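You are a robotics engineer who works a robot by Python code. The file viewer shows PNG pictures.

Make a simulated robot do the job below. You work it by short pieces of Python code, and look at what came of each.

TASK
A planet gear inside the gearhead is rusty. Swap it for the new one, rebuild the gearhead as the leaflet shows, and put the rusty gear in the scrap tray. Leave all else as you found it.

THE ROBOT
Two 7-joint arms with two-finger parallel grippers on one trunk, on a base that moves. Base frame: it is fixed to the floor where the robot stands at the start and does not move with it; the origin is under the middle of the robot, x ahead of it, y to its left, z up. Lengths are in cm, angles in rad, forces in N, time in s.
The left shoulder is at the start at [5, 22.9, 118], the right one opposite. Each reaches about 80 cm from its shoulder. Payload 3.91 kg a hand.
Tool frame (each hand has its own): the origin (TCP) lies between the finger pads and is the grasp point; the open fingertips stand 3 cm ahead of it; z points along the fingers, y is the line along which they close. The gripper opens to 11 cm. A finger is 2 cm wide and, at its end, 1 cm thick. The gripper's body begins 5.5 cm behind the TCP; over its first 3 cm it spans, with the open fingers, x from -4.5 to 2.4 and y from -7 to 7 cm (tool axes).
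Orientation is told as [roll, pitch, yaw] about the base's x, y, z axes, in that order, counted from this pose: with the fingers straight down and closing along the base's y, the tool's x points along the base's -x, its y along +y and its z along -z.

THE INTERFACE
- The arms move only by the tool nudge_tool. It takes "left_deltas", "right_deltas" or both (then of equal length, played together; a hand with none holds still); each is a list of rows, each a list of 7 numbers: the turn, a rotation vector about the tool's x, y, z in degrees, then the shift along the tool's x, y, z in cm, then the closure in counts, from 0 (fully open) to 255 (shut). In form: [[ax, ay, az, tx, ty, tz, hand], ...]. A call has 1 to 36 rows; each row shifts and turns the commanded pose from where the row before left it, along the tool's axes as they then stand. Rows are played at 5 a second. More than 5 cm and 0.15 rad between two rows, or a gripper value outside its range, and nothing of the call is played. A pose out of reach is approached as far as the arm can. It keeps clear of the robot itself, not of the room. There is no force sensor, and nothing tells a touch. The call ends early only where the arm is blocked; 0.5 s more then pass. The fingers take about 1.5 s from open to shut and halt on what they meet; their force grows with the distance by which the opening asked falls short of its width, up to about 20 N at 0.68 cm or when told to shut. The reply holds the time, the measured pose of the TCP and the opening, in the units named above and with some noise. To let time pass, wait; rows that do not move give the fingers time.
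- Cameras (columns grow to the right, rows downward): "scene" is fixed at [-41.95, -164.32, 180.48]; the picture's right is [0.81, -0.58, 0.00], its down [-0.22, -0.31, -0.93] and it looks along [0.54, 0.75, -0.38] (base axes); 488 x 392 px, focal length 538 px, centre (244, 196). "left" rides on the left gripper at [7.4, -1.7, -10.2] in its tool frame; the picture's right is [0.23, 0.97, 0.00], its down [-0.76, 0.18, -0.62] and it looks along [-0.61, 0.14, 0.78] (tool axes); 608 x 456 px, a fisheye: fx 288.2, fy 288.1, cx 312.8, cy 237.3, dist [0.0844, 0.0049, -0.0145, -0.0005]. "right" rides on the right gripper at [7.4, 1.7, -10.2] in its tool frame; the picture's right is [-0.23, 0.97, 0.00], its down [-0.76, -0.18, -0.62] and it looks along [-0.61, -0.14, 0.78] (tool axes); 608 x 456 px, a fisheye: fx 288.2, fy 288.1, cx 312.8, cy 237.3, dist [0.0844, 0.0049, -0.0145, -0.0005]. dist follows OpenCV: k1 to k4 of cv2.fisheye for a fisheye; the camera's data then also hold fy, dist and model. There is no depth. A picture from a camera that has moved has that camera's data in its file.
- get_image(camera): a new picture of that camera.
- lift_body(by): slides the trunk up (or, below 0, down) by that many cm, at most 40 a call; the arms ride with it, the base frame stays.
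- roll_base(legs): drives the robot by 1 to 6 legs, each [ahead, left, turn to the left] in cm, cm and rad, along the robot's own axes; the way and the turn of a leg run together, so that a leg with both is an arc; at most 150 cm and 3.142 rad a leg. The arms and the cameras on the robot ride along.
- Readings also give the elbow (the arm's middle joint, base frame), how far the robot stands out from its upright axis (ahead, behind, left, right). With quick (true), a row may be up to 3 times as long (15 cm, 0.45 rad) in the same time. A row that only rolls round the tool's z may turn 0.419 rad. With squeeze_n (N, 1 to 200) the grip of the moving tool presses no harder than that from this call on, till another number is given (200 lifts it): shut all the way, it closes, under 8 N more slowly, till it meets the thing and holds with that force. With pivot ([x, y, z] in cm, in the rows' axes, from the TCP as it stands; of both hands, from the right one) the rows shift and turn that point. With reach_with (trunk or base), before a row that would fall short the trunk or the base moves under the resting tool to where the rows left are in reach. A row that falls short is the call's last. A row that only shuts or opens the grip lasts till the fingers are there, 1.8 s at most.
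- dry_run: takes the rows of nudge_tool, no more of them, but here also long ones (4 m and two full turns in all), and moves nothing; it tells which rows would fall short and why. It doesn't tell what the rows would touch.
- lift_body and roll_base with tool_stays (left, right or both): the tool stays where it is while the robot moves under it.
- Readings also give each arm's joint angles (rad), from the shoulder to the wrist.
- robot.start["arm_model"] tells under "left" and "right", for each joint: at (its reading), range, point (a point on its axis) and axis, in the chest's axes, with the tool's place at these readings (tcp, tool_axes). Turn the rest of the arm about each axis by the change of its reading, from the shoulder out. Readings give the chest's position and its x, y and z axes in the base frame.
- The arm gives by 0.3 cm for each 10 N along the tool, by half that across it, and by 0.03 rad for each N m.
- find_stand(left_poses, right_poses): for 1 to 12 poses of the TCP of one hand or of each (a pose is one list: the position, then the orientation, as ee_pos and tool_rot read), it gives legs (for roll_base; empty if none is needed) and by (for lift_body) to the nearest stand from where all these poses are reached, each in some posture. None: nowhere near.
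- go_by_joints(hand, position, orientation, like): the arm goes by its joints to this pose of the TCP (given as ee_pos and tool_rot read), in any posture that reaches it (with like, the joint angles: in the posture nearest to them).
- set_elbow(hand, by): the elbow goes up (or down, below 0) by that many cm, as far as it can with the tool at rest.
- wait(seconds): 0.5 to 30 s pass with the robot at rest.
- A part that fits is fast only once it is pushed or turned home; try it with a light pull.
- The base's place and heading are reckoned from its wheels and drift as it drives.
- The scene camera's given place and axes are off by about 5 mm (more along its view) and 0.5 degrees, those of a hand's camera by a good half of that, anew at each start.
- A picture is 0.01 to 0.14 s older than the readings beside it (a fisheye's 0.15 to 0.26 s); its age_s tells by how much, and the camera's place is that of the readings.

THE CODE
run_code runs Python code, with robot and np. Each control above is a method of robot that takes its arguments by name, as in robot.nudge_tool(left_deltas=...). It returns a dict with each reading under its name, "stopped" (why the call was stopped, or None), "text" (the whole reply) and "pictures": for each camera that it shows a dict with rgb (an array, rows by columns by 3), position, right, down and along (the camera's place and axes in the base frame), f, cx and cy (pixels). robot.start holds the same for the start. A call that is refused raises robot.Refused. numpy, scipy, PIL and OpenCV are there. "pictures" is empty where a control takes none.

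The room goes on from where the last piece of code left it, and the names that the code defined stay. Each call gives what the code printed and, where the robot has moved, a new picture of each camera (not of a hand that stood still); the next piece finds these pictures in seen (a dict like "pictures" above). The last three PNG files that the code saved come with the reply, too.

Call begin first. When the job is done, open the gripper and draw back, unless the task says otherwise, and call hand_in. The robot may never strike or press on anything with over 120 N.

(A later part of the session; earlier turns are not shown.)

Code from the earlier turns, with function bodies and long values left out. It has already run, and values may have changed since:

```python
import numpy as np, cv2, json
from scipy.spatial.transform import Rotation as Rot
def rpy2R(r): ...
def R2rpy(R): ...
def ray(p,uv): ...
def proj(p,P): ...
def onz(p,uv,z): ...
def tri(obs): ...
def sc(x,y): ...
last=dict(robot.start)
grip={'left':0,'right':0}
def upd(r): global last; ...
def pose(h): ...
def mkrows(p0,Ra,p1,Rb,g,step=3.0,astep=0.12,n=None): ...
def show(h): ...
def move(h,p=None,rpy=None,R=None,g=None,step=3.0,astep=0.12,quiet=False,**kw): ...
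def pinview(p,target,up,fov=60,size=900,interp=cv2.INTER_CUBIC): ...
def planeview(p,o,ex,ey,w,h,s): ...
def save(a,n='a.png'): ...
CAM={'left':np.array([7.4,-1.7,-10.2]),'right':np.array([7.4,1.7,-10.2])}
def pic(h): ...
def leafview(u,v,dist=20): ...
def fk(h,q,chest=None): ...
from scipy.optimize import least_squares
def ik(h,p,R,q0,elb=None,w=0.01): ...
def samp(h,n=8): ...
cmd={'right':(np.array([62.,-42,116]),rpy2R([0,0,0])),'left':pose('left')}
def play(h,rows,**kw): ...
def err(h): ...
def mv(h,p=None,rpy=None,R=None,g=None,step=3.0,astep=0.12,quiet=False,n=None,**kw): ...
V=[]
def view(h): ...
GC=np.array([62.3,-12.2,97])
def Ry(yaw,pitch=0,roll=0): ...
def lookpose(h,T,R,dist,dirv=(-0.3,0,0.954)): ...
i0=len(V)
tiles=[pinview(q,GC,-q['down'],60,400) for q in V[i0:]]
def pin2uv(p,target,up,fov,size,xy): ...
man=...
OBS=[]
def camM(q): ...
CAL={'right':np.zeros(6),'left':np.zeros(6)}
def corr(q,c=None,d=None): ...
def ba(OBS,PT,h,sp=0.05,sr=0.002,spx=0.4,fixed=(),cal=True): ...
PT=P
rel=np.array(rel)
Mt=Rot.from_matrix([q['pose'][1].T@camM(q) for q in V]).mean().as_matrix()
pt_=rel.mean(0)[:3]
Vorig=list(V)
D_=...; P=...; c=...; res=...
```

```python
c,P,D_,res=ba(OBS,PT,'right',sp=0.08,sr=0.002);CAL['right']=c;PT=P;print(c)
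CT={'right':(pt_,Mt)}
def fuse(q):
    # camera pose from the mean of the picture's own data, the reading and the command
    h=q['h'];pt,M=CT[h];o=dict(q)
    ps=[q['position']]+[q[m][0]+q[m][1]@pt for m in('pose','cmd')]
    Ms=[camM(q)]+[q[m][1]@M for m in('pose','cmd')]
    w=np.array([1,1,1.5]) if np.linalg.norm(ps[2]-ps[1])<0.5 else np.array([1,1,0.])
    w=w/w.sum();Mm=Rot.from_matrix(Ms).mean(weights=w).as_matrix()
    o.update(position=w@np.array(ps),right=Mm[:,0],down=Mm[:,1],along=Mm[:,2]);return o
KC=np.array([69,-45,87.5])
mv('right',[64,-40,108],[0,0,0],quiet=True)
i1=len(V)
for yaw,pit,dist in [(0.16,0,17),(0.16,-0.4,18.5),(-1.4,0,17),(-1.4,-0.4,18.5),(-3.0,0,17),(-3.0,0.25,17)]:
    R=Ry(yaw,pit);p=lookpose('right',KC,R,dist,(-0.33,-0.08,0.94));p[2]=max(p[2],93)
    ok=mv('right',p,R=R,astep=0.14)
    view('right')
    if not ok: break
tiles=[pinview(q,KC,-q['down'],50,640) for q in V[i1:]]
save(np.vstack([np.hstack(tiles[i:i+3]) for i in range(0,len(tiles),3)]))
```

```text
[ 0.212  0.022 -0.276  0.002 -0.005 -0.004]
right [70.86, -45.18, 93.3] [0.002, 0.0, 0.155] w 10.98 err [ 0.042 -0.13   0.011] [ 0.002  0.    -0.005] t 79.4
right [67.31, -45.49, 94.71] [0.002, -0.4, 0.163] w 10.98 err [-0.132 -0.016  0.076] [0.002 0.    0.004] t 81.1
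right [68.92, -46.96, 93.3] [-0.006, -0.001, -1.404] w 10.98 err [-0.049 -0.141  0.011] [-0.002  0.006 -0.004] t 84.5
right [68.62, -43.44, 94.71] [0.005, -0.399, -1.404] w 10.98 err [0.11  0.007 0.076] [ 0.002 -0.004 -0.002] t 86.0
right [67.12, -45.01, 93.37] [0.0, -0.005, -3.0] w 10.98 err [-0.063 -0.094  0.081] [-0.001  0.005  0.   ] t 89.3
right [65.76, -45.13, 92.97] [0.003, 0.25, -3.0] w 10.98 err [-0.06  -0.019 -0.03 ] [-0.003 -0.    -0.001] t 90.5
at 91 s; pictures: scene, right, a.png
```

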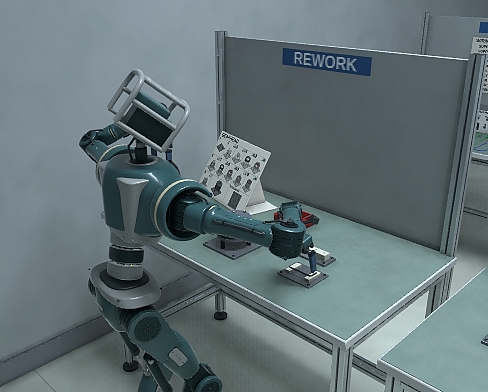

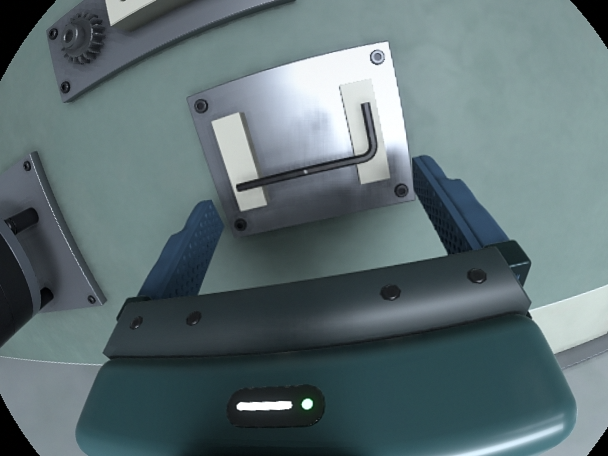

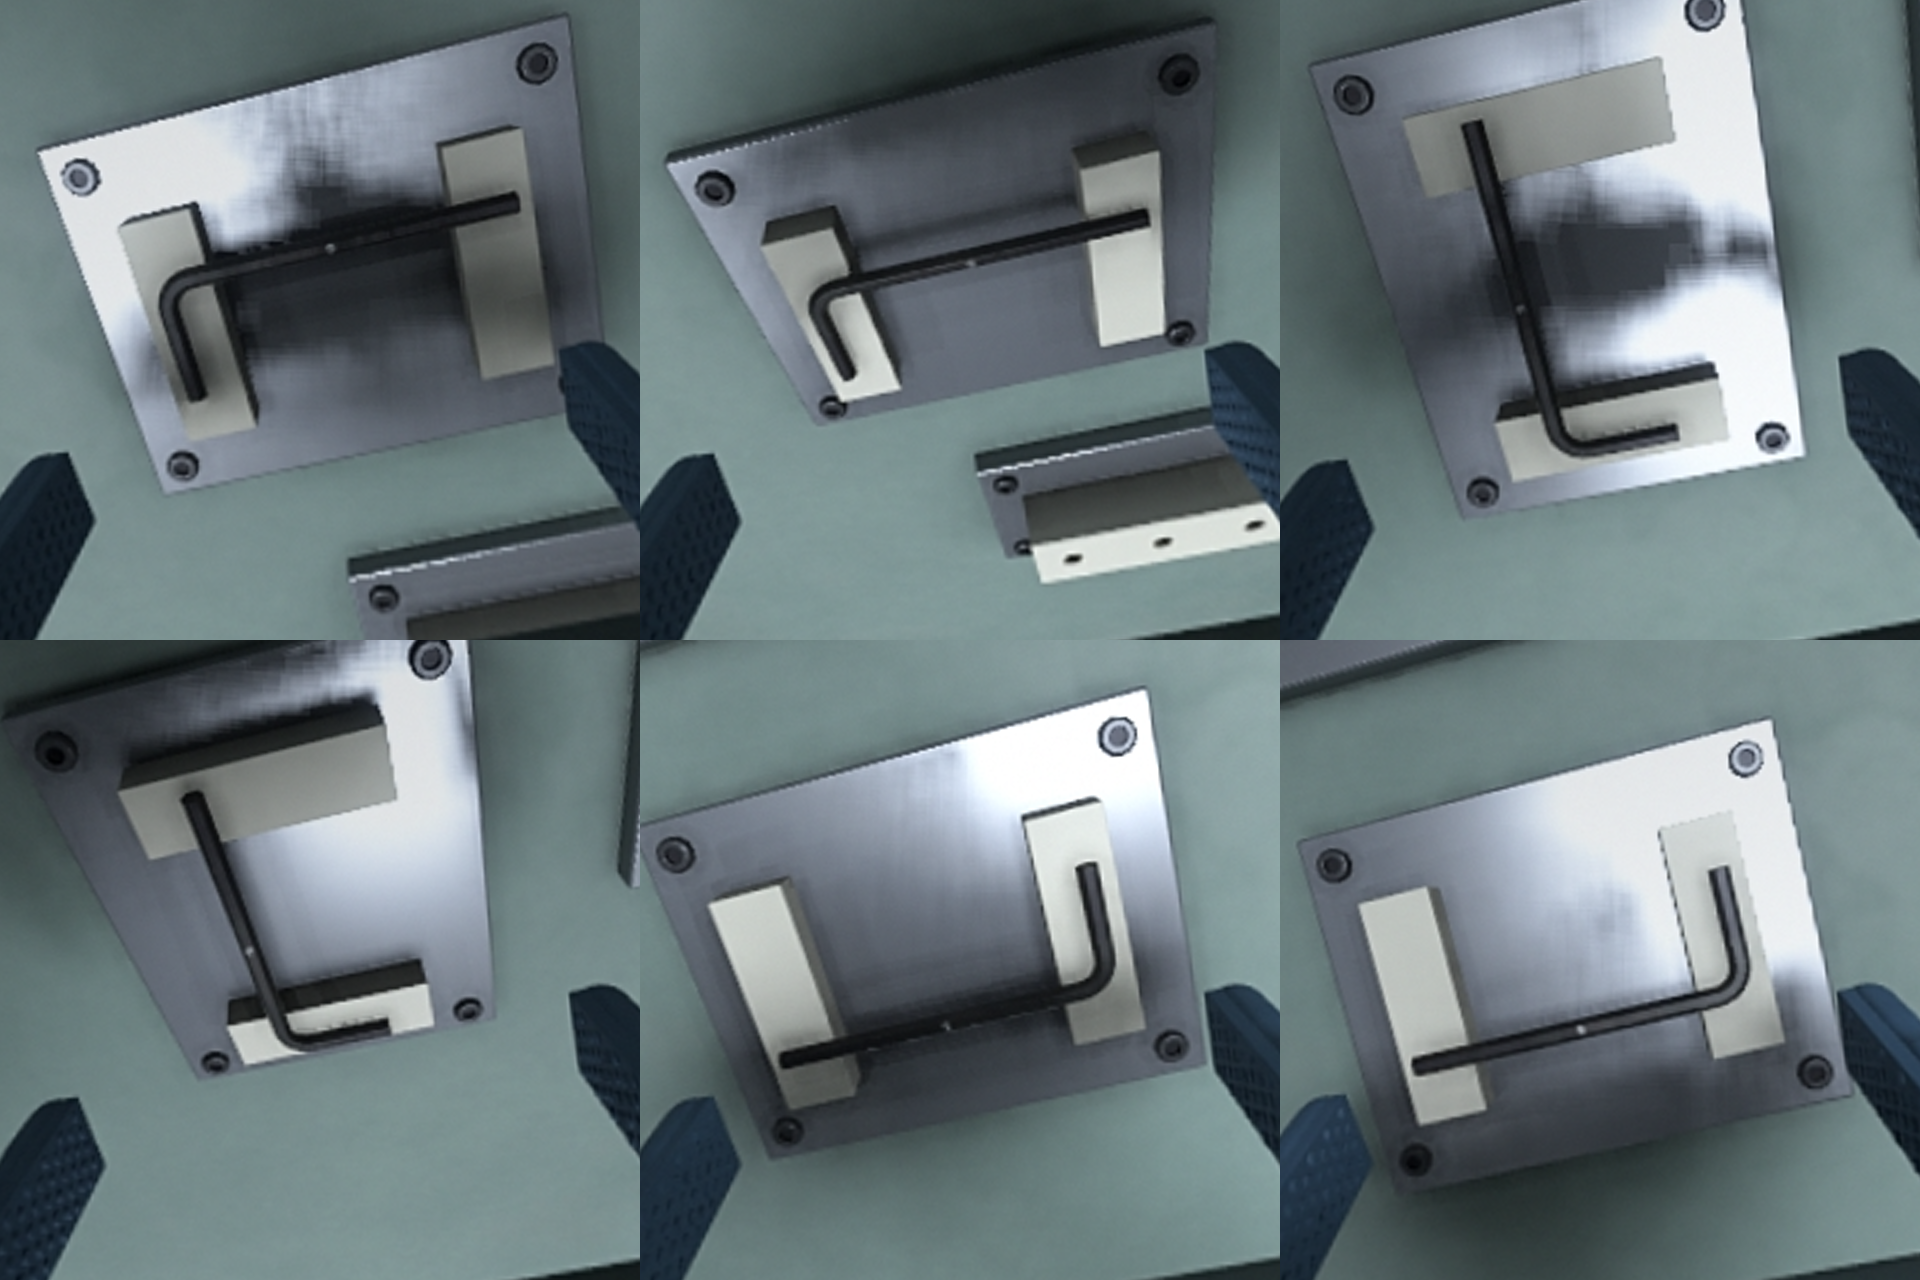

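```python
man={0:dict(K1=(80,177),K2=(537,63),K4=(183,466),KL=(518,201),KS=(196,398),KM=(330,247),B1=(120,226),B2=(190,442),B3=(483,380)),
1:dict(K1=(715,188),K2=(1178,75),K3=(1180,332),K4=(833,408),KL=(1148,217),KS=(850,377),KM=(970,263),B1=(762,246),B2=(843,403),B3=(1102,347),H3=(1073,558),H2=(1162,541),H1=(1255,525)),
2:dict(K2=(1354,94),K3=(1705,11),K1=(1483,493),K4=(1773,437),KL=(1472,123),KS=(1678,432),KM=(1521,309),B1=(1514,481),B2=(1729,439),B3=(1676,141)),
3:dict(K2=(55,750),K3=(430,657),K1=(215,1062),K4=(467,1010),KL=(191,797),KS=(389,1026),KM=(249,951),B1=(244,1065),B2=(434,1026),B3=(397,798)),
4:dict(K3=(675,855),K4=(1117,736),K2=(788,1131),K1=(1171,1045),KL=(781,1060),KS=(1086,865),KM=(948,1025),B1=(1144,1029),B2=(1102,802)),
5:dict(K3=(1334,865),K4=(1746,758),K2=(1415,1160),K1=(1815,1072),KL=(1413,1067),KS=(1719,869),KM=(1581,1029),B1=(1785,1042),B2=(1732,811))}
def addobs(man,i1,T,fov,size,up=None):
    for k,d in man.items():
        q=V[i1+k]
        for n,xy in d.items():
            OBS.append([i1+k,n,pin2uv(q,T,-q['down'] if up is None else up,fov,size,(xy[0]%size,xy[1]%size))])
addobs(man,i1,KC,50,640)
addobs({0:dict(H1=(486,477),H2=(598,461),H3=(708,445),NG=(305,507),K2=(592,758),K3=(961,692),N1=(205,468),N2=(211,616),N3=(764,531))},4,[80,-35,87],70,1000,[1,0,0])
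OBS[-6][1]='K3';OBS[-5][1]='K4'
addobs({0:dict(H1=(971,461),NG=(634,514),N1=(397,444),N2=(437,725))},5,[80,-27,87],40,1000,[1,0,0])
addobs({0:dict(H2=(237,16),H3=(368,5),N3=(455,130),K3=(230,356),K4=(660,299),K2=(262,691),K1=(732,614))},1,[68,-45,87],60,1000,[1,0,0])
for i in range(len(V)):
    if not V[i].get('fused'): V[i]=fuse(V[i]);V[i]['fused']=True
def initpts():
    for n in sorted({o[1] for o in OBS}):
        if n not in PT: PT[n]=tri([(corr(V[o[0]]),o[2]) for o in OBS if o[1]==n])[0]
initpts()
c,P,D_,res=ba(OBS,PT,'right',sp=0.06,sr=0.002)
print(c,np.sqrt((res**2).mean()),np.abs(res).max());[print(n,P[n]) for n in P];print(np.array(list(D_.values())).std(0))
PT=P;CAL['right']=c
```

```text
[ 0.229  0.3   -1.044  0.002 -0.01   0.004] 13.1847764981404 133.06341663879982
DA [ 56.42  -12.775  97.016]
DB [64.531 -6.289 97.034]
DC [ 66.097 -16.549  96.994]
P1 [ 55.933 -20.614  85.875]
P2 [53.555 -5.435 85.804]
P3 [68.787 -3.059 85.801]
P4 [ 71.126 -18.331  85.934]
SA [ 60.196 -17.454  97.487]
SB [58.615 -7.182 97.528]
SC [ 68.25  -10.968  97.532]
SH [ 62.375 -11.876  99.367]
B1 [ 66.226 -50.03   86.703]
B2 [ 72.69  -49.033  86.77 ]
B3 [ 71.414 -40.467  86.717]
H1 [ 79.876 -34.376  88.786]
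H2 [ 80.454 -37.933  88.759]
H3 [ 80.93  -41.441  88.932]
K1 [ 65.004 -51.118  85.54 ]
K2 [ 63.126 -38.83   85.577]
K3 [ 72.33  -37.445  85.631]
K4 [ 74.198 -49.696  85.581]
KL [ 66.383 -39.657  87.035]
KM [ 67.122 -44.505  87.22 ]
KS [ 71.174 -48.54   87.046]
N1 [ 80.611 -25.112  87.545]
N2 [ 75.838 -25.805  87.369]
N3 [ 78.602 -43.732  87.034]
NG [  85898.542  -35872.228 -269288.544]
[0.061 0.029 0.144 0.001 0.001 0.001]
at 91 s; pictures: none, as the robot has not moved
```

```python
idx=[i for i,o in enumerate(OBS) if o[0]==4]
for i,n in zip(idx,['H1','H2','H3','NG','K3','K4','N1','N2','N3']): OBS[i][1]=n
CAL['right']=np.array([0.2,0,-0.27,0.002,-0.005,-0.004]);PT={};initpts()
c,P,D_,res=ba(OBS,PT,'right',sp=0.06,sr=0.002)
print(c,np.sqrt((res**2).mean()),np.abs(res).max());[print(n,P[n]) for n in P];print(np.array(list(D_.values())).std(0))
PT=P;CAL['right']=c
for o,r_ in zip(OBS,res):
    if np.abs(r_).max()>1.2: print(o[:2],r_)
```

```text
[ 0.154  0.075 -0.447  0.001 -0.002 -0.005] 0.2959622839274187 1.7047682899887775
B1 [ 66.357 -49.885  86.765]
B2 [ 72.585 -48.847  86.819]
B3 [ 71.25  -40.595  86.749]
DA [ 56.594 -12.832  97.028]
DB [64.395 -6.435 97.036]
DC [ 66.038 -16.383  97.004]
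H1 [ 80.128 -34.333  88.297]
H2 [ 80.746 -37.794  88.223]
H3 [ 81.314 -41.254  88.223]
K1 [ 65.191 -50.954  85.65 ]
K2 [ 63.227 -39.116  85.665]
K3 [ 72.078 -37.662  85.712]
K4 [ 74.054 -49.472  85.687]
KL [ 66.381 -39.874  87.063]
KM [ 67.154 -44.543  87.252]
KS [ 71.115 -48.389  87.087]
N1 [ 81.041 -25.082  86.322]
N2 [ 76.191 -25.859  86.19 ]
N3 [ 79.199 -43.638  85.96 ]
NG [ 79.195 -28.936  88.127]
P1 [ 56.223 -20.44   86.251]
P2 [53.732 -5.736 86.157]
P3 [68.492 -3.263 86.18 ]
P4 [ 70.942 -18.054  86.276]
SA [ 60.317 -17.331  97.485]
SB [58.659 -7.374 97.519]
SC [ 68.065 -10.936  97.519]
SH [ 62.368 -11.887  99.302]
[0.033 0.03  0.027 0.001 0.001 0.001]
[14, 'SH'] [0.563 1.705]
[19, 'B1'] [-1.445  0.181]
at 91 s; pictures: none, as the robot has not moved
```

```python
mv('right',[62,-38,104],R=Ry(-3.0),quiet=True)
mv('right',[60,-34,104],R=Ry(0),quiet=True,astep=0.14)
r=upd(robot.go_by_joints(hand='left',position=[60,14,106],orientation=[0,0,0],like=last['left_joint angles']));cmd['left']=(np.array([60.,14,106]),rpy2R([0,0,0]));show('left')
mv('right',[58,-58,100],R=Ry(0),quiet=True)
FV={'left':[],'right':[]}
def setgrip(h,g,**kw):
    grip[h]=g;r=upd(robot.nudge_tool(**{h+'_deltas':[[0,0,0,0,0,0,g]]},**kw));upd(robot.wait(seconds=0.5));return last[h+'_gripper_width']
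for h in FV:
    for g in [0,80,160,230,255]:
        w=setgrip(h,g);q=pic(h);q['h']=h;q['w']=w;FV[h].append(q);print(h,g,w)
    setgrip(h,0)
def crop(q,x0,y0,w,hh,s,gamma=1):
    a=q['rgb'][y0:y0+hh,x0:x0+w]
    a=(255*(a/255.)**gamma).astype(np.uint8)
    return cv2.resize(a,None,fx=s,fy=s,interpolation=cv2.INTER_CUBIC)
save(np.vstack([crop(FV['right'][i],150,130,330,130,4,0.6) for i in (0,2,4)]),'a.png')
save(np.vstack([crop(FV['left'][i],150,130,330,130,4,0.6) for i in (0,2,4)]),'b.png')
```

```text
left [60.1, 14.06, 105.83] [0.003, 0.003, -0.003] w 11.02 t 98.6
left 0 11.02
left 80 7.5
left 160 4.06
left 230 1.08
left 255 0.0
right 0 10.98
right 80 7.51
right 160 4.11
right 230 1.11
right 255 0.0
at 117 s; pictures: scene, right, left, a.png, b.png
```

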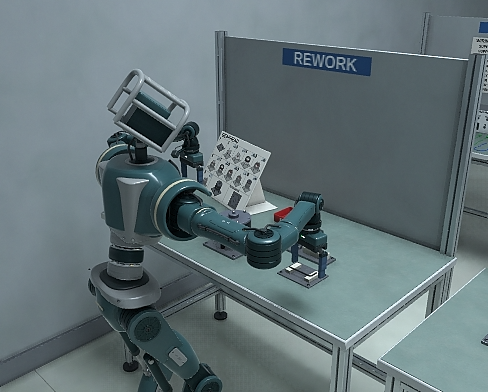

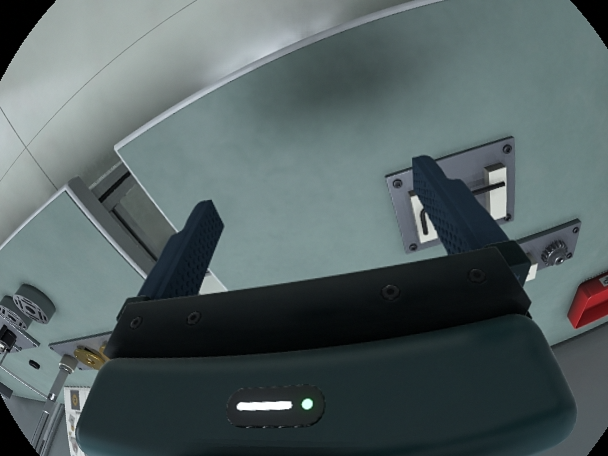

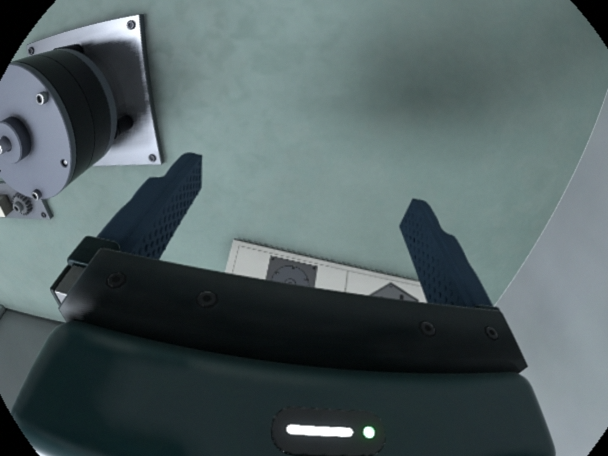

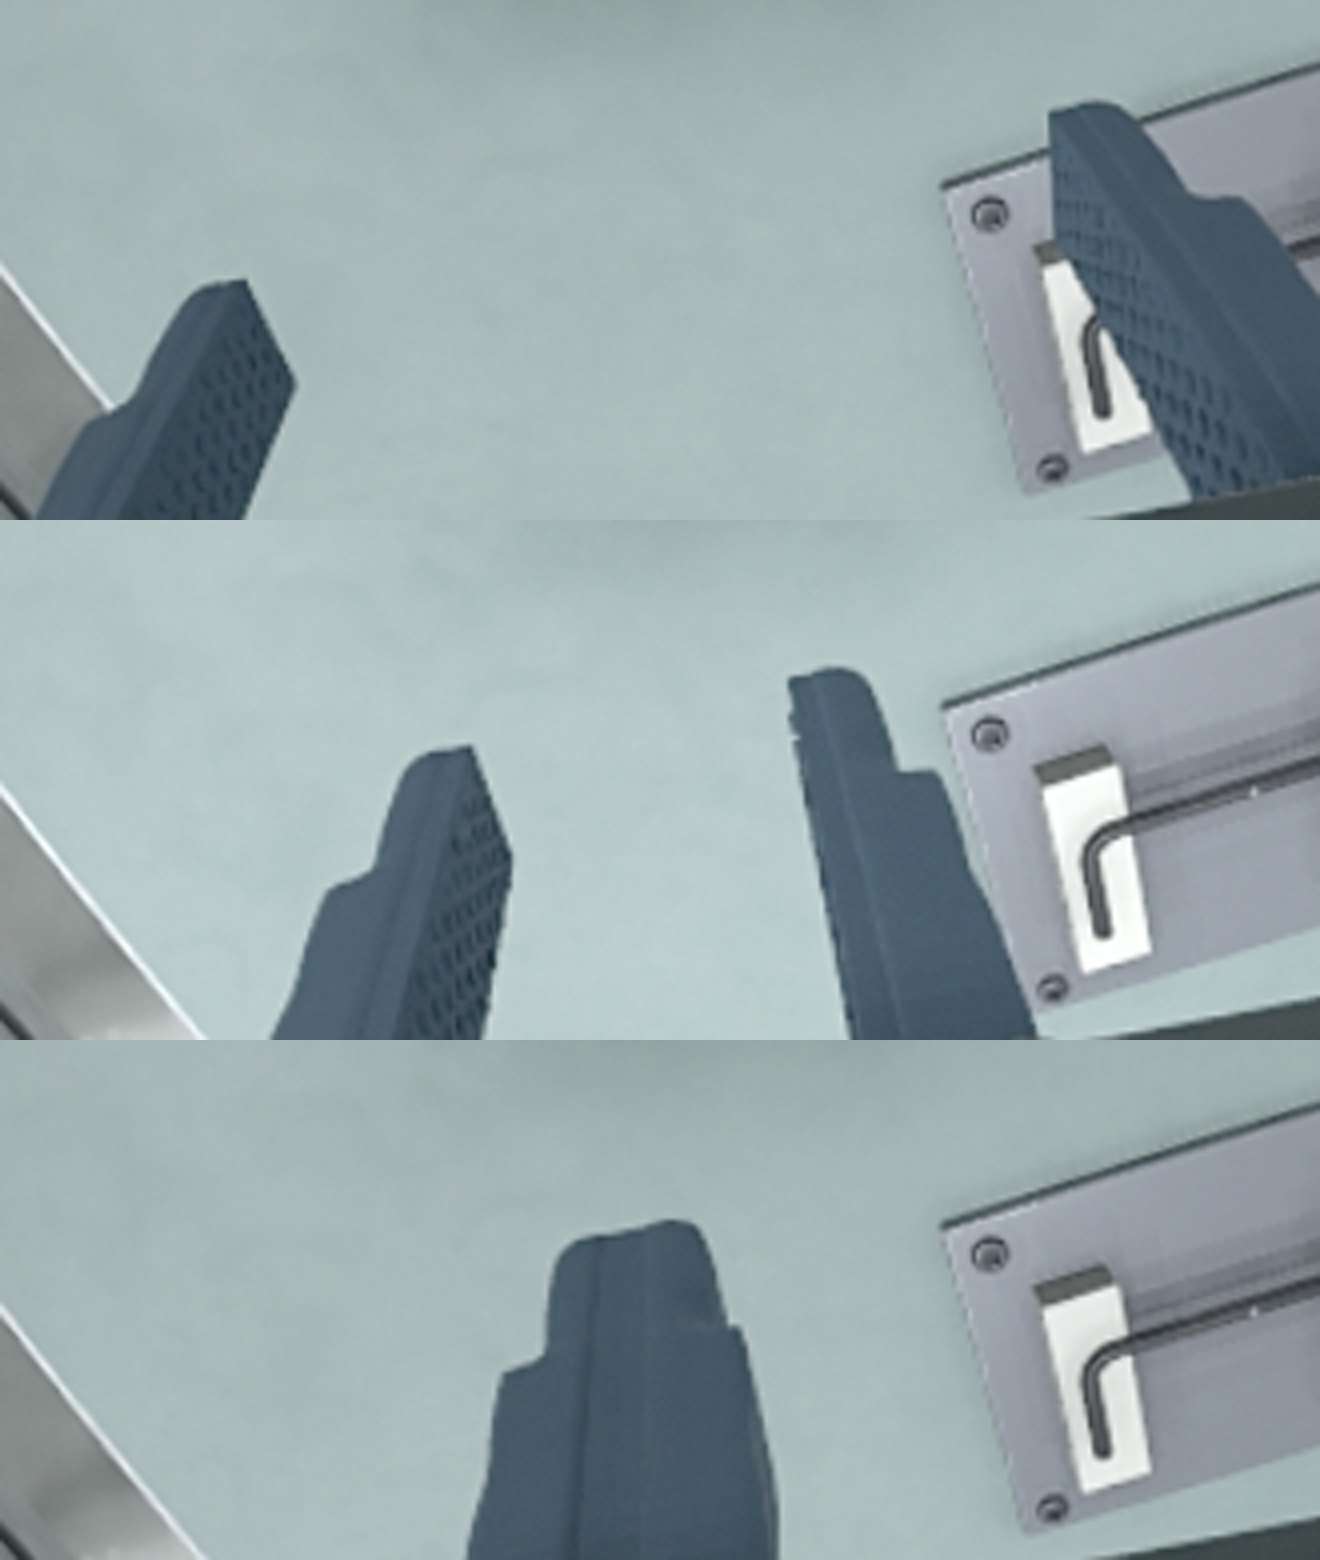

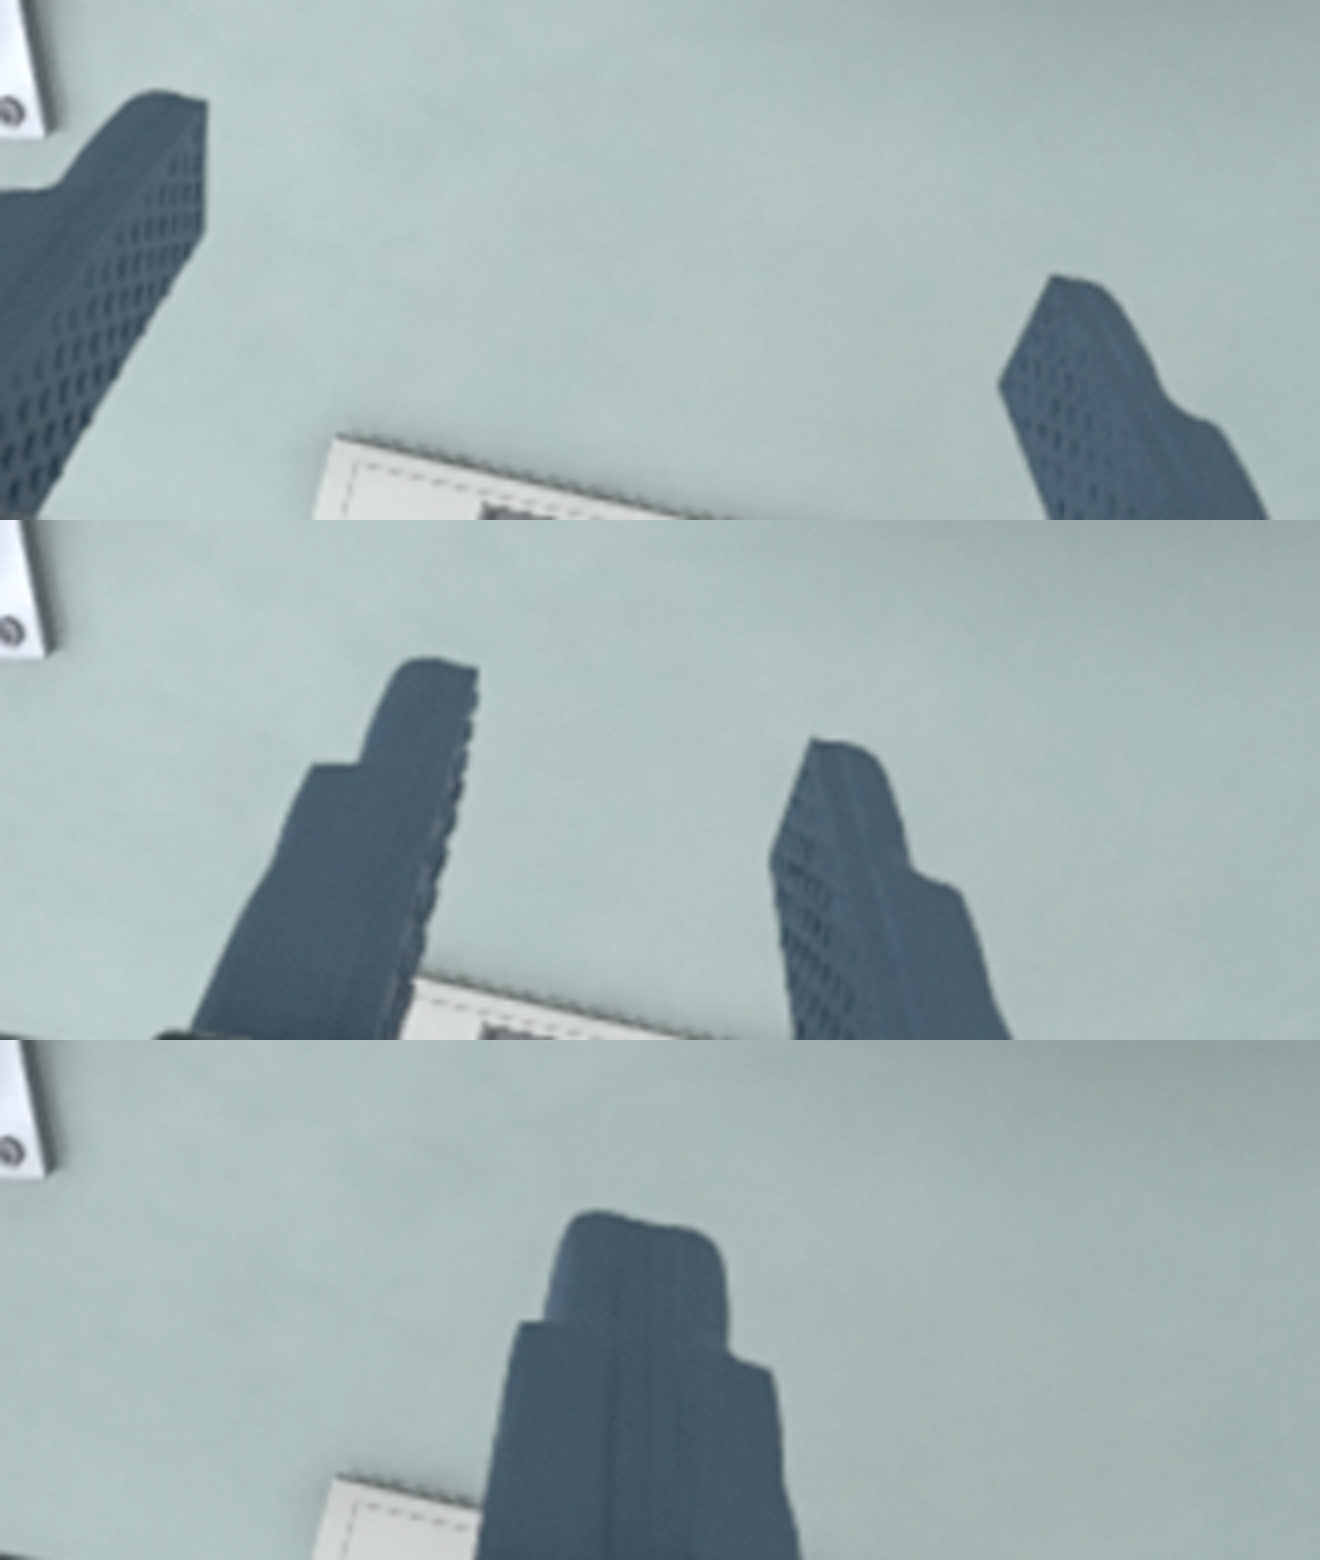

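```python
i2=len(V)
mv('left',[62,-10,110],quiet=True)
for yaw,pit,dist in [(0,0,20),(-0.8,0,20),(0,-0.35,22),(0.8,0,20),(1.6,0,20),(1.6,0.25,21),(2.4,0,20),(3.1,0,20),(3.9,0,20),(3.1,0,27),(1.6,-0.35,22),(0,0.2,25)]:
    R=Ry(yaw,pit);p=lookpose('left',GC,R,dist);p[2]=max(p[2],104.5)
    ok=mv('left',p,R=R,astep=0.14,quiet=True)
    view('left')
    if not ok: break
tiles=[pinview(q,GC,-q['down'],55,480) for q in V[i2:]]
while len(tiles)%4: tiles.append(tiles[0]*0)
save(np.vstack([np.hstack(tiles[i:i+4]) for i in range(0,len(tiles),4)]))
print(i2,len(V),[q['q'] for q in V[i2:]])
```

```text
25 37 [[1.646, 0.468, -1.457, 1.805, -1.47, 1.7, -1.792], [1.623, 0.412, -1.433, 1.745, -1.492, 1.721, -2.592], [1.707, 0.518, -1.454, 2.192, -1.719, 1.686, -1.485], [1.62, 0.496, -1.419, 1.878, -1.477, 1.73, -0.946], [1.656, 0.483, -1.449, 1.92, -1.447, 1.698, -0.091], [1.566, 0.696, -1.346, 2.035, -1.433, 1.525, -0.185], [1.693, 0.433, -1.492, 1.901, -1.422, 1.66, 0.737], [1.716, 0.391, -1.522, 1.852, -1.412, 1.635, 1.428], [1.74, 0.363, -1.559, 1.773, -1.396, 1.611, 2.18], [1.799, 0.353, -1.426, 1.698, -1.323, 1.761, 1.347], [1.953, 0.124, -1.763, 1.644, -1.225, 1.761, -0.084], [1.749, 0.4, -1.478, 1.555, -1.216, 1.805, -1.922]]
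at 146 s; pictures: scene, left, a.png
```

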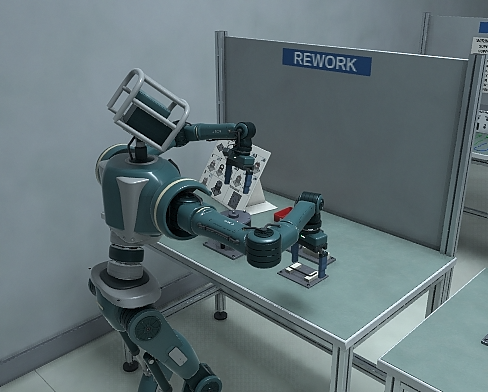

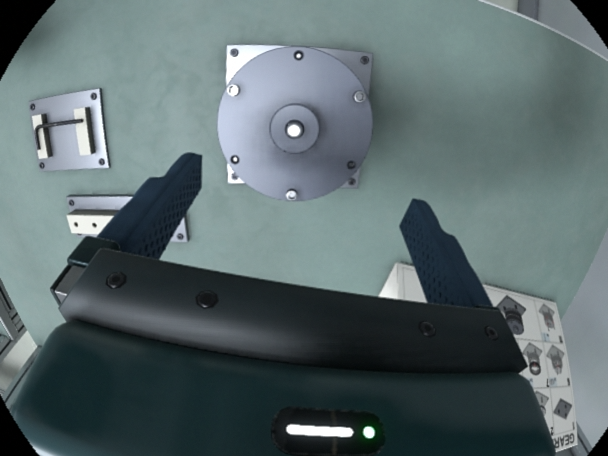

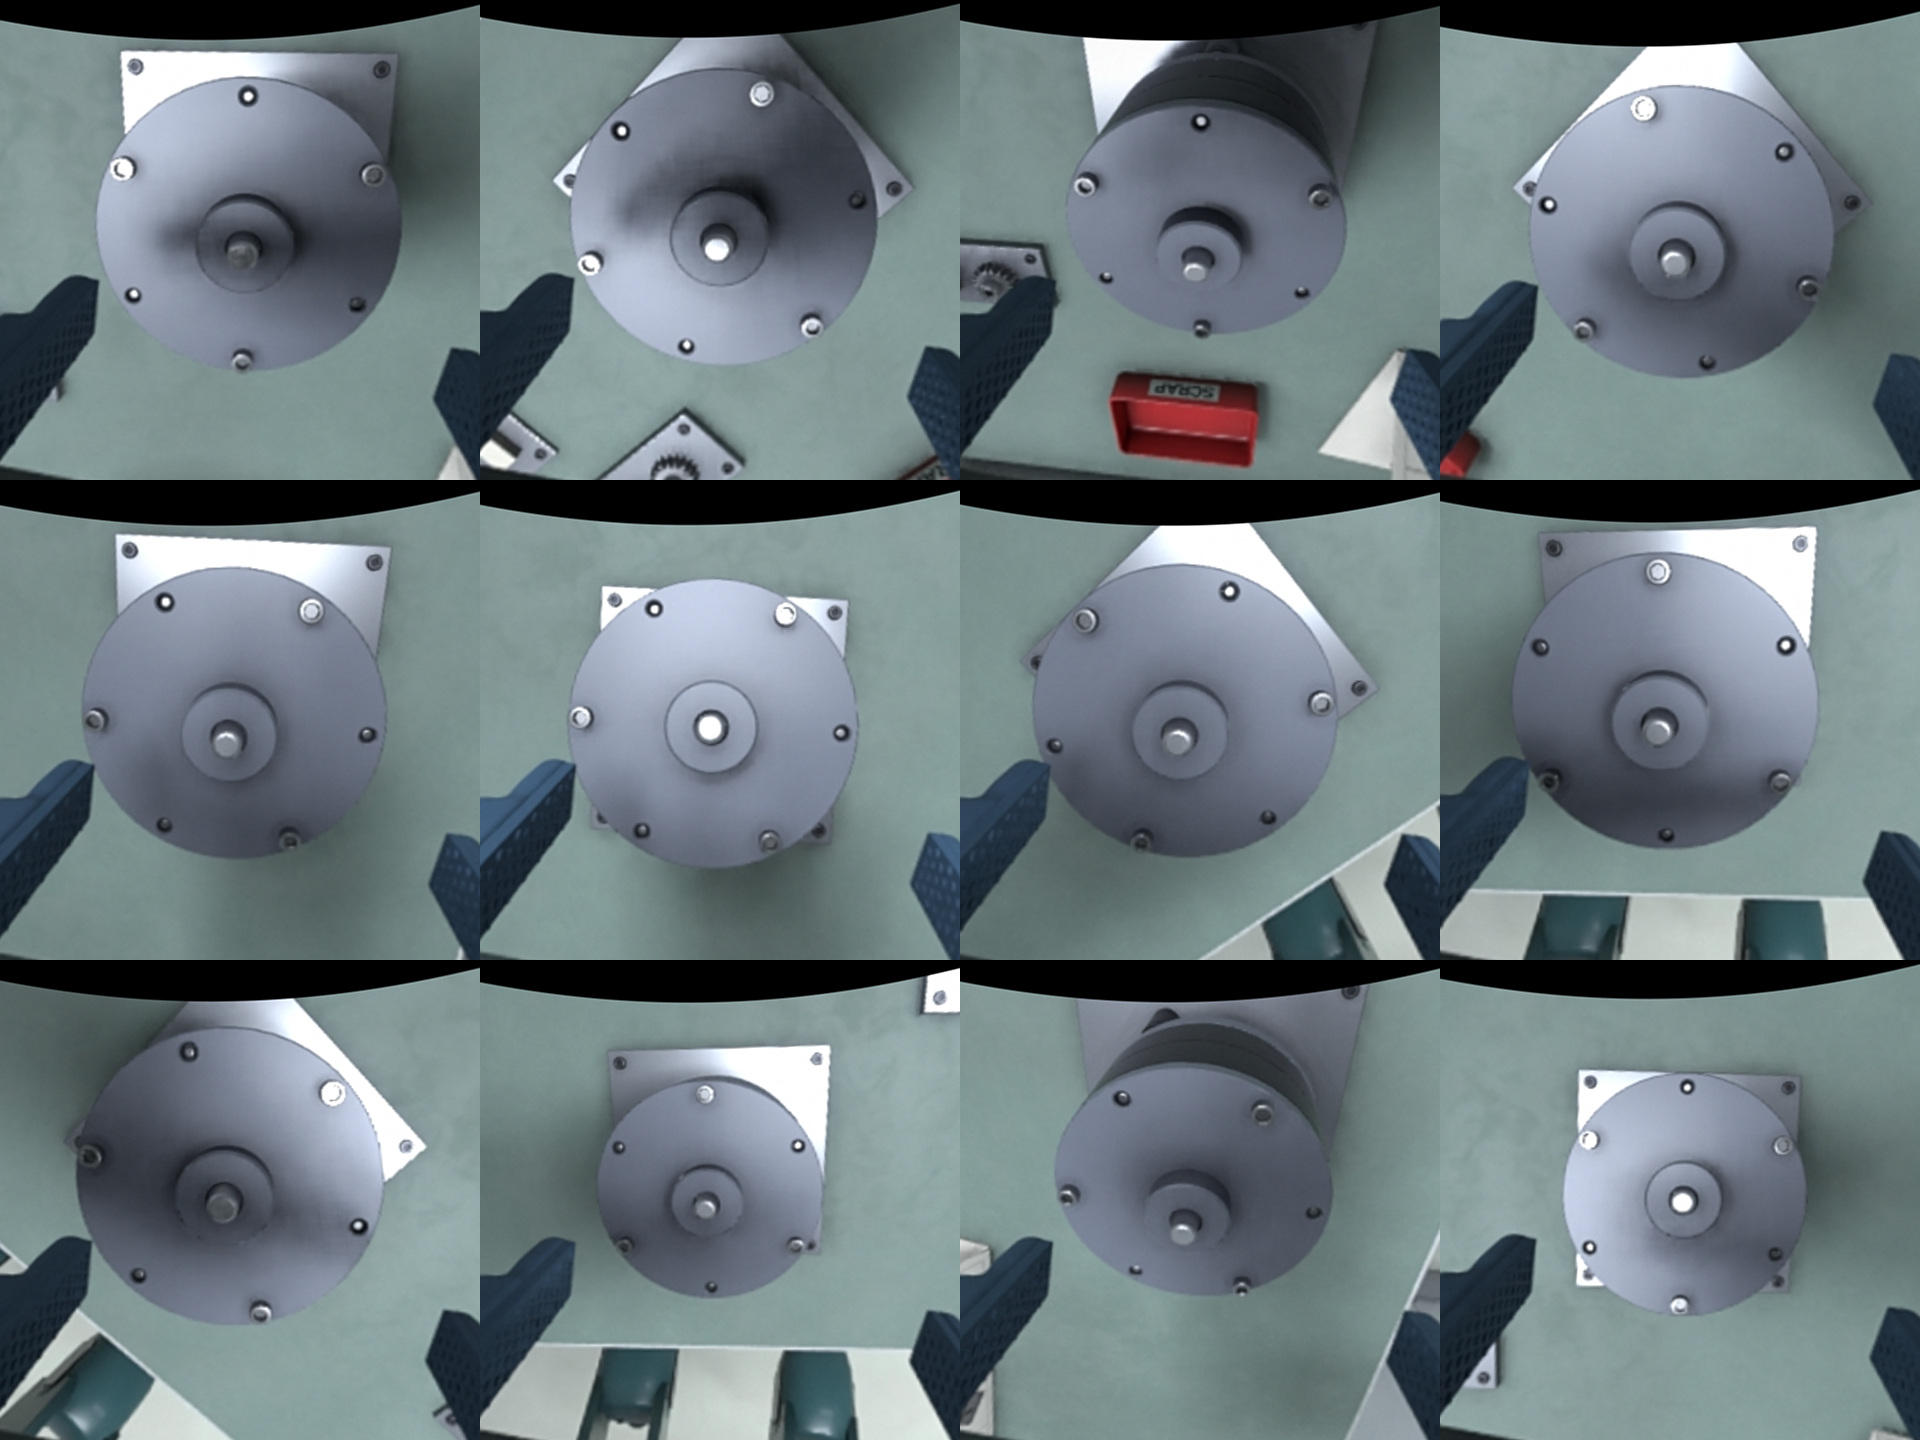

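```python
picks={0:[(135,66),(382,69),(248,96),(122,168),(373,175),(133,295),(357,304),(241,361),(242,253)],
1:[(762,94),(621,131),(895,188),(857,200),(589,264),(812,327),(686,345),(716,249)],
2:[(1201,121),(1085,186),(1321,198),(1106,278),(1302,293),(1202,330),(1194,271)],
3:[(1643,108),(1785,152),(1852,202),(1549,204),(1808,289),(1583,330),(1707,362),(1673,262)],
4:[(129,550),(374,562),(165,602),(312,610),(95,720),(367,734),(164,825),(290,841),(227,743)],
5:[(614,600),(835,612),(654,608),(786,614),(581,717),(841,733),(642,830),(770,842),(709,727)],
6:[(1229,591),(1085,621),(1359,688),(1321,704),(1054,746),(1268,817),(1141,841),(1177,740)],
7:[(1554,548),(1801,543),(1658,571),(1540,647),(1786,645),(1549,781),(1780,782),(1666,835),(1657,731)],
8:[(189,1051),(333,1092),(406,1146),(90,1156),(359,1226),(139,1275),(261,1313),(223,1207)],
9:[(620,1063),(817,1058),(705,1094),(619,1147),(798,1145),(625,1246),(796,1246),(711,1287),(705,1209)],
10:[(1122,1098),(1262,1113),(1067,1196),(1314,1212),(1135,1270),(1242,1288),(1183,1234)],
11:[(1591,1082),(1788,1087),(1687,1086),(1588,1139),(1782,1145),(1589,1247),(1775,1254),(1680,1305),(1682,1201),(1778,1281)]}
def autoobs(picks,i1,T,fov,size,names,up=None):
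    for k,l in picks.items():
        q=V[i1+k];cq=corr(q)
        for xy in l:
            uv=pin2uv(q,T,-q['down'] if up is None else up,fov,size,(xy[0]%size,xy[1]%size))
            d=[np.linalg.norm(proj(cq,PT[n])-uv) for n in names];j=int(np.argmin(d))
            OBS.append([i1+k,names[j],uv])
            if d[j]>8: print('far',k,xy,names[j],d[j])
autoobs(picks,i2,GC,55,480,['SA','SB','SC','DA','DB','DC','SH','P1','P2','P3','P4'])
CT['left']=(np.mean([q['pose'][1].T@(q['position']-q['pose'][0]) for q in V[i2:]]+[q['cmd'][1].T@(q['position']-q['cmd'][0]) for q in V[i2:]],0),Rot.from_matrix([q['pose'][1].T@camM(q) for q in V[i2:]]).mean().as_matrix());print(CT)
for i in range(len(V)):
    if not V[i].get('fused'): V[i]=fuse(V[i]);V[i]['fused']=True
def cuv(X,Y): return np.array([150+(X+.5)/4-.5,130+(Y+.5)/4-.5])
FO=[('right',1,-10.98/2,cuv(247,279)),('right',-1,-10.98/2,cuv(297,383)),('right',1,10.98/2,cuv(1049,112)),('right',-1,10.98/2,cuv(1054,243)),
('right',1,-4.11/2,cuv(471,225)),('right',-1,-4.11/2,cuv(513,337)),('right',1,4.11/2,cuv(788,158)),
('left',1,-5.51,cuv(208,101)),('left',-1,-5.51,cuv(205,235)),('left',1,5.51,cuv(1052,274)),('left',-1,5.51,cuv(998,384)),
('left',1,-2.03,cuv(478,148)),('left',1,2.03,cuv(811,218)),('left',-1,2.03,cuv(769,340))]
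def toolcam(h,c=None):
    q={k:v for k,v in FV[h][0].items() if k!='rgb'};pt,M=CT[h];q.update(position=pt,right=M[:,0],down=M[:,1],along=M[:,2]);return corr(q,c)
def ba2(sp=0.06,sr=0.002,spx=0.35):
    names=sorted({o[1] for o in OBS});vs=sorted({o[0] for o in OBS});N=15
    def un(x): return {'left':x[:6],'right':x[6:12]},x[12:N],{n:x[N+3*i:N+3+3*i] for i,n in enumerate(names)},{v:x[N+3*len(names)+6*i:][:6] for i,v in enumerate(vs)}
    by={v:([o[1] for o in OBS if o[0]==v],np.array([o[2] for o in OBS if o[0]==v])) for v in vs}
    def f(x):
        c,fg,P,D=un(x);r=[]
        for v in vs: r.append(((proj(corr(V[v],c[V[v]['h']],D[v]),np.array([P[n] for n in by[v][0]]))-by[v][1])/spx).ravel())
        tc={h:toolcam(h,c[h]) for h in c}
        fr=np.concatenate([(proj(tc[h],[sx*fg[0],y+np.sign(y)*fg[2],fg[1]])-uv)/0.3 for h,sx,y,uv in FO])
        return np.r_[fr,np.concatenate(r),x[:3]/0.4,x[3:6]/0.008,x[6:9]/0.4,x[9:12]/0.008,fg[2]/0.03,np.concatenate([np.r_[D[v][:3]/sp,D[v][3:]/sr] for v in vs])]
    x0=np.r_[CAL['left'],CAL['right'],1,3,0,np.concatenate([PT[n] for n in names]),np.zeros(6*len(vs))]
    s=least_squares(f,x0,loss='soft_l1',x_scale='jac',max_nfev=25);return un(s.x),s.fun
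(c,fg,P,D_),fun=ba2()
print(c,fg,fun[:28]*0.3,np.sqrt((fun[28:28+2*len(OBS)]**2).mean())*0.35)
[print(n,P[n]) for n in P];[print(v,V[v]['h'],D_[v][:3],D_[v][3:]*1000) for v in D_]
```

```text
far 7 (1658, 571) SC 8.015204429796437
far 7 (1657, 731) SH 8.193092322682
{'right': (array([  7.315,   1.719, -10.221]), array([[-0.227, -0.762, -0.607],
       [ 0.974, -0.177, -0.142],
       [ 0.   , -0.623,  0.782]])), 'left': (array([  7.338,  -1.706, -10.192]), array([[ 0.227, -0.762, -0.607],
       [ 0.974,  0.177,  0.142],
       [-0.001, -0.623,  0.782]]))}
{'left': array([ 0.3  ,  0.096,  0.137,  0.   , -0.002, -0.001]), 'right': array([ 0.175,  0.096, -0.567,  0.   , -0.004, -0.003])} [0.957 2.924 0.094] [-0.444 -0.27   0.123  0.171 -0.186 -0.064  0.031 -1.196  0.163 -0.041  0.058  0.628  0.115  0.201 -0.193 -0.243 -0.133 -0.763  0.18   0.216  0.102  0.439
  0.557  0.246 -0.266 -0.097 -0.259 -0.452] 0.5717869500666121
B1 [ 66.317 -49.901  86.79 ]
B2 [ 72.579 -48.873  86.847]
B3 [ 71.256 -40.579  86.783]
DA [ 56.553 -12.806  96.97 ]
DB [64.432 -6.389 96.999]
DC [ 66.054 -16.413  96.974]
H1 [ 80.154 -34.329  88.373]
H2 [ 80.778 -37.797  88.285]
H3 [ 81.343 -41.269  88.28 ]
K1 [ 65.144 -50.97   85.67 ]
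K2 [ 63.203 -39.072  85.689]
K3 [ 72.096 -37.637  85.742]
K4 [ 74.05  -49.503  85.715]
KL [ 66.369 -39.841  87.093]
KM [ 67.133 -44.535  87.28 ]
KS [ 71.104 -48.41   87.113]
N1 [ 81.097 -25.063  86.386]
N2 [ 76.236 -25.828  86.248]
N3 [ 79.218 -43.656  86.006]
NG [ 79.233 -28.92   88.205]
P1 [ 56.154 -20.484  86.133]
P2 [53.708 -5.693 86.155]
P3 [68.556 -3.232 86.108]
P4 [ 70.994 -18.073  86.128]
SA [ 60.278 -17.354  97.457]
SB [58.647 -7.317 97.482]
SC [ 68.127 -10.932  97.452]
SH [ 62.358 -11.883  99.3  ]
1 right [-0.017  0.042  0.027] [ 0.815 -0.071 -1.2  ]
4 right [ 0.157 -0.018 -0.005] [-0.282 -0.653  0.484]
5 right [ 0.05  -0.002  0.012] [-0.046 -0.638 -0.025]
7 right [ 0.017  0.059 -0.02 ] [ 0.762  0.225 -0.486]
8 right [ 0.005 -0.046 -0.035] [-0.188  0.184  1.319]
9 right [ 0.006  0.028 -0.019] [-0.556 -0.535 -0.257]
10 right [-0.037  0.006 -0.004] [-1.609 -0.138  0.044]
11 right [-0.004  0.05   0.049] [ 0.689  0.218 -1.029]
12 right [-0.044 -0.02   0.054] [ 0.365  0.77  -1.043]
13 right [-0.038  0.053 -0.008] [ 2.96  -0.199  0.441]
14 right [0.023 0.014 0.017] [ 1.166 -0.856  0.276]
15 right [ 0.003 -0.006  0.028] [-0.273 -0.316 -1.698]
16 right [ 0.063 -0.006  0.003] [-0.749 -0.85  -0.278]
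17 right [ 0.014 -0.024 -0.048] [-1.983  0.366  0.102]
18 right [-0.028  0.019 -0.01 ] [-0.159  0.472  0.236]
19 right [-0.019 -0.024 -0.054] [ 0.114  0.49  -0.296]
20 right [-0.036  0.012  0.056] [0.917 1.549 0.146]
21 right [ 0.005  0.014 -0.029] [ 0.    -0.633  0.418]
22 right [ 0.033 -0.06   0.019] [-1.125 -1.468  0.845]
23 right [-0.024  0.027  0.015] [-0.152  0.542  0.058]
24 right [-0.054  0.001 -0.049] [-0.485  0.483  1.412]
25 left [ 0.064 -0.011  0.029] [0.622 0.518 2.279]
26 left [-0.017 -0.002 -0.021] [-1.552 -0.327  1.51 ]
27 left [ 0.027 -0.023 -0.04 ] [-0.01  -0.125 -0.023]
28 left [-0.003  0.067  0.032] [1.006 0.272 1.986]
29 left [-0.     0.015  0.012] [-0.16  0.71 -0.44]
30 left [ 0.003  0.027 -0.014] [ 0.536 -1.099  0.702]
31 left [-0.007 -0.102  0.012] [-0.476  0.283 -0.268]
32 left [-0.032 -0.045 -0.01 ] [ 0.977  0.215 -0.173]
33 left [ 0.01  -0.018 -0.014] [ 0.616 -0.15  -0.169]
34 left [ 0.005 -0.063  0.009] [-0.891  0.123 -0.595]
35 left [-0.066  0.025 -0.001] [-0.116 -1.022 -0.003]
36 left [ 0.039 -0.019  0.008] [-0.977  0.447 -0.374]
at 146 s; pictures: none, as the robot has not moved
```

```python
CAL.update(c);PT=P
rr=fun[28:28+2*len(OBS)].reshape(-1,2)*0.35
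order=[o for v in sorted({o[0] for o in OBS}) for o in OBS if o[0]==v]
for o,r_ in zip(order,rr):
    if np.abs(r_).max()>1.3: print(o[:2],r_)
bad=[id(o) for o,r_ in zip(order,rr) if np.abs(r_).max()>2]
OBS=[o for o in OBS if id(o) not in bad]
(c,fg,P,D_),fun=ba2();print(c,fg,np.sqrt((fun[28:28+2*len(OBS)]**2).mean())*0.35);CAL.update(c);PT=P
for h in CAL: t=toolcam(h);print(h,t['position'],t['along'])
for n in ['SA','SB','SC','DA','DB','DC','SH']: print(n,PT[n])
G=np.mean([PT[n] for n in['SA','SB','SC','DA','DB','DC']],0);print(G)
for n in ['SA','SB','SC','DA','DB','DC']: d=PT[n]-G;print(n,np.hypot(*d[:2]),np.degrees(np.arctan2(d[1],d[0])))
def view(h,wait=0.5):
    if wait: upd(robot.wait(seconds=wait))
    q=pic(h);q['pose']=pose(h);q['cmd']=cmd[h];q['q']=last[h+'_joint angles'];q['h']=h;q['w']=last[h+'_gripper_width']
    q=fuse(q);q['fused']=True;V.append(q);return corr(q)
def top(q,C,half,s,gamma=1,yaw=0):
    # seen from above; up in the picture = +x (turned by yaw), left = +y
    ex=np.array([np.sin(yaw),-np.cos(yaw),0]);ey=np.array([-np.cos(yaw),-np.sin(yaw),0])
    a=planeview(q,np.array(C)-half*ex-half*ey,ex,ey,2*half,2*half,s)
    return (255*(a/255.)**gamma).astype(np.uint8)
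def grid(t,n):
    t=list(t)
    while len(t)%n: t.append(t[0]*0)
    return np.vstack([np.hstack(t[i:i+n]) for i in range(0,len(t),n)])
save(grid([top(corr(V[v],None,D_[v]),PT[n],0.7,200) for n in['SA','SB','SC'] for v in (25,26,28,29,32,33)],6))
```

```text
[14, 'SH'] [0.711 2.005]
[19, 'B1'] [-1.502  0.187]
[25, 'P3'] [ 1.077 -3.076]
[33, 'P2'] [-4.947 -7.451]
[35, 'P2'] [-3.788 -5.398]
{'left': array([ 0.291,  0.086,  0.134, -0.   , -0.002, -0.   ]), 'right': array([ 0.175,  0.102, -0.563,  0.   , -0.004, -0.003])} [0.957 2.923 0.093] 0.2800231729277681
right [  7.54    1.952 -10.725] [-0.606 -0.145  0.782]
left [  7.257  -1.389 -10.14 ] [-0.607  0.14   0.782]
SA [ 60.278 -17.351  97.458]
SB [58.649 -7.316 97.489]
SC [ 68.125 -10.932  97.458]
DA [ 56.554 -12.803  96.974]
DB [64.432 -6.39  97.004]
DC [ 66.052 -16.411  96.978]
SH [ 62.354 -11.884  99.313]
[ 62.348 -11.867  97.227]
SA 5.861775105825076 -110.68574703782527
SB 5.865338363748062 129.10674599280975
SC 5.85208476193296 9.198273690180478
DA 5.869349705510066 -170.82250314089808
DB 5.860679224321794 69.16857996743896
DC 5.862358158543564 -50.82121808580838
at 146 s; pictures: a.png
```

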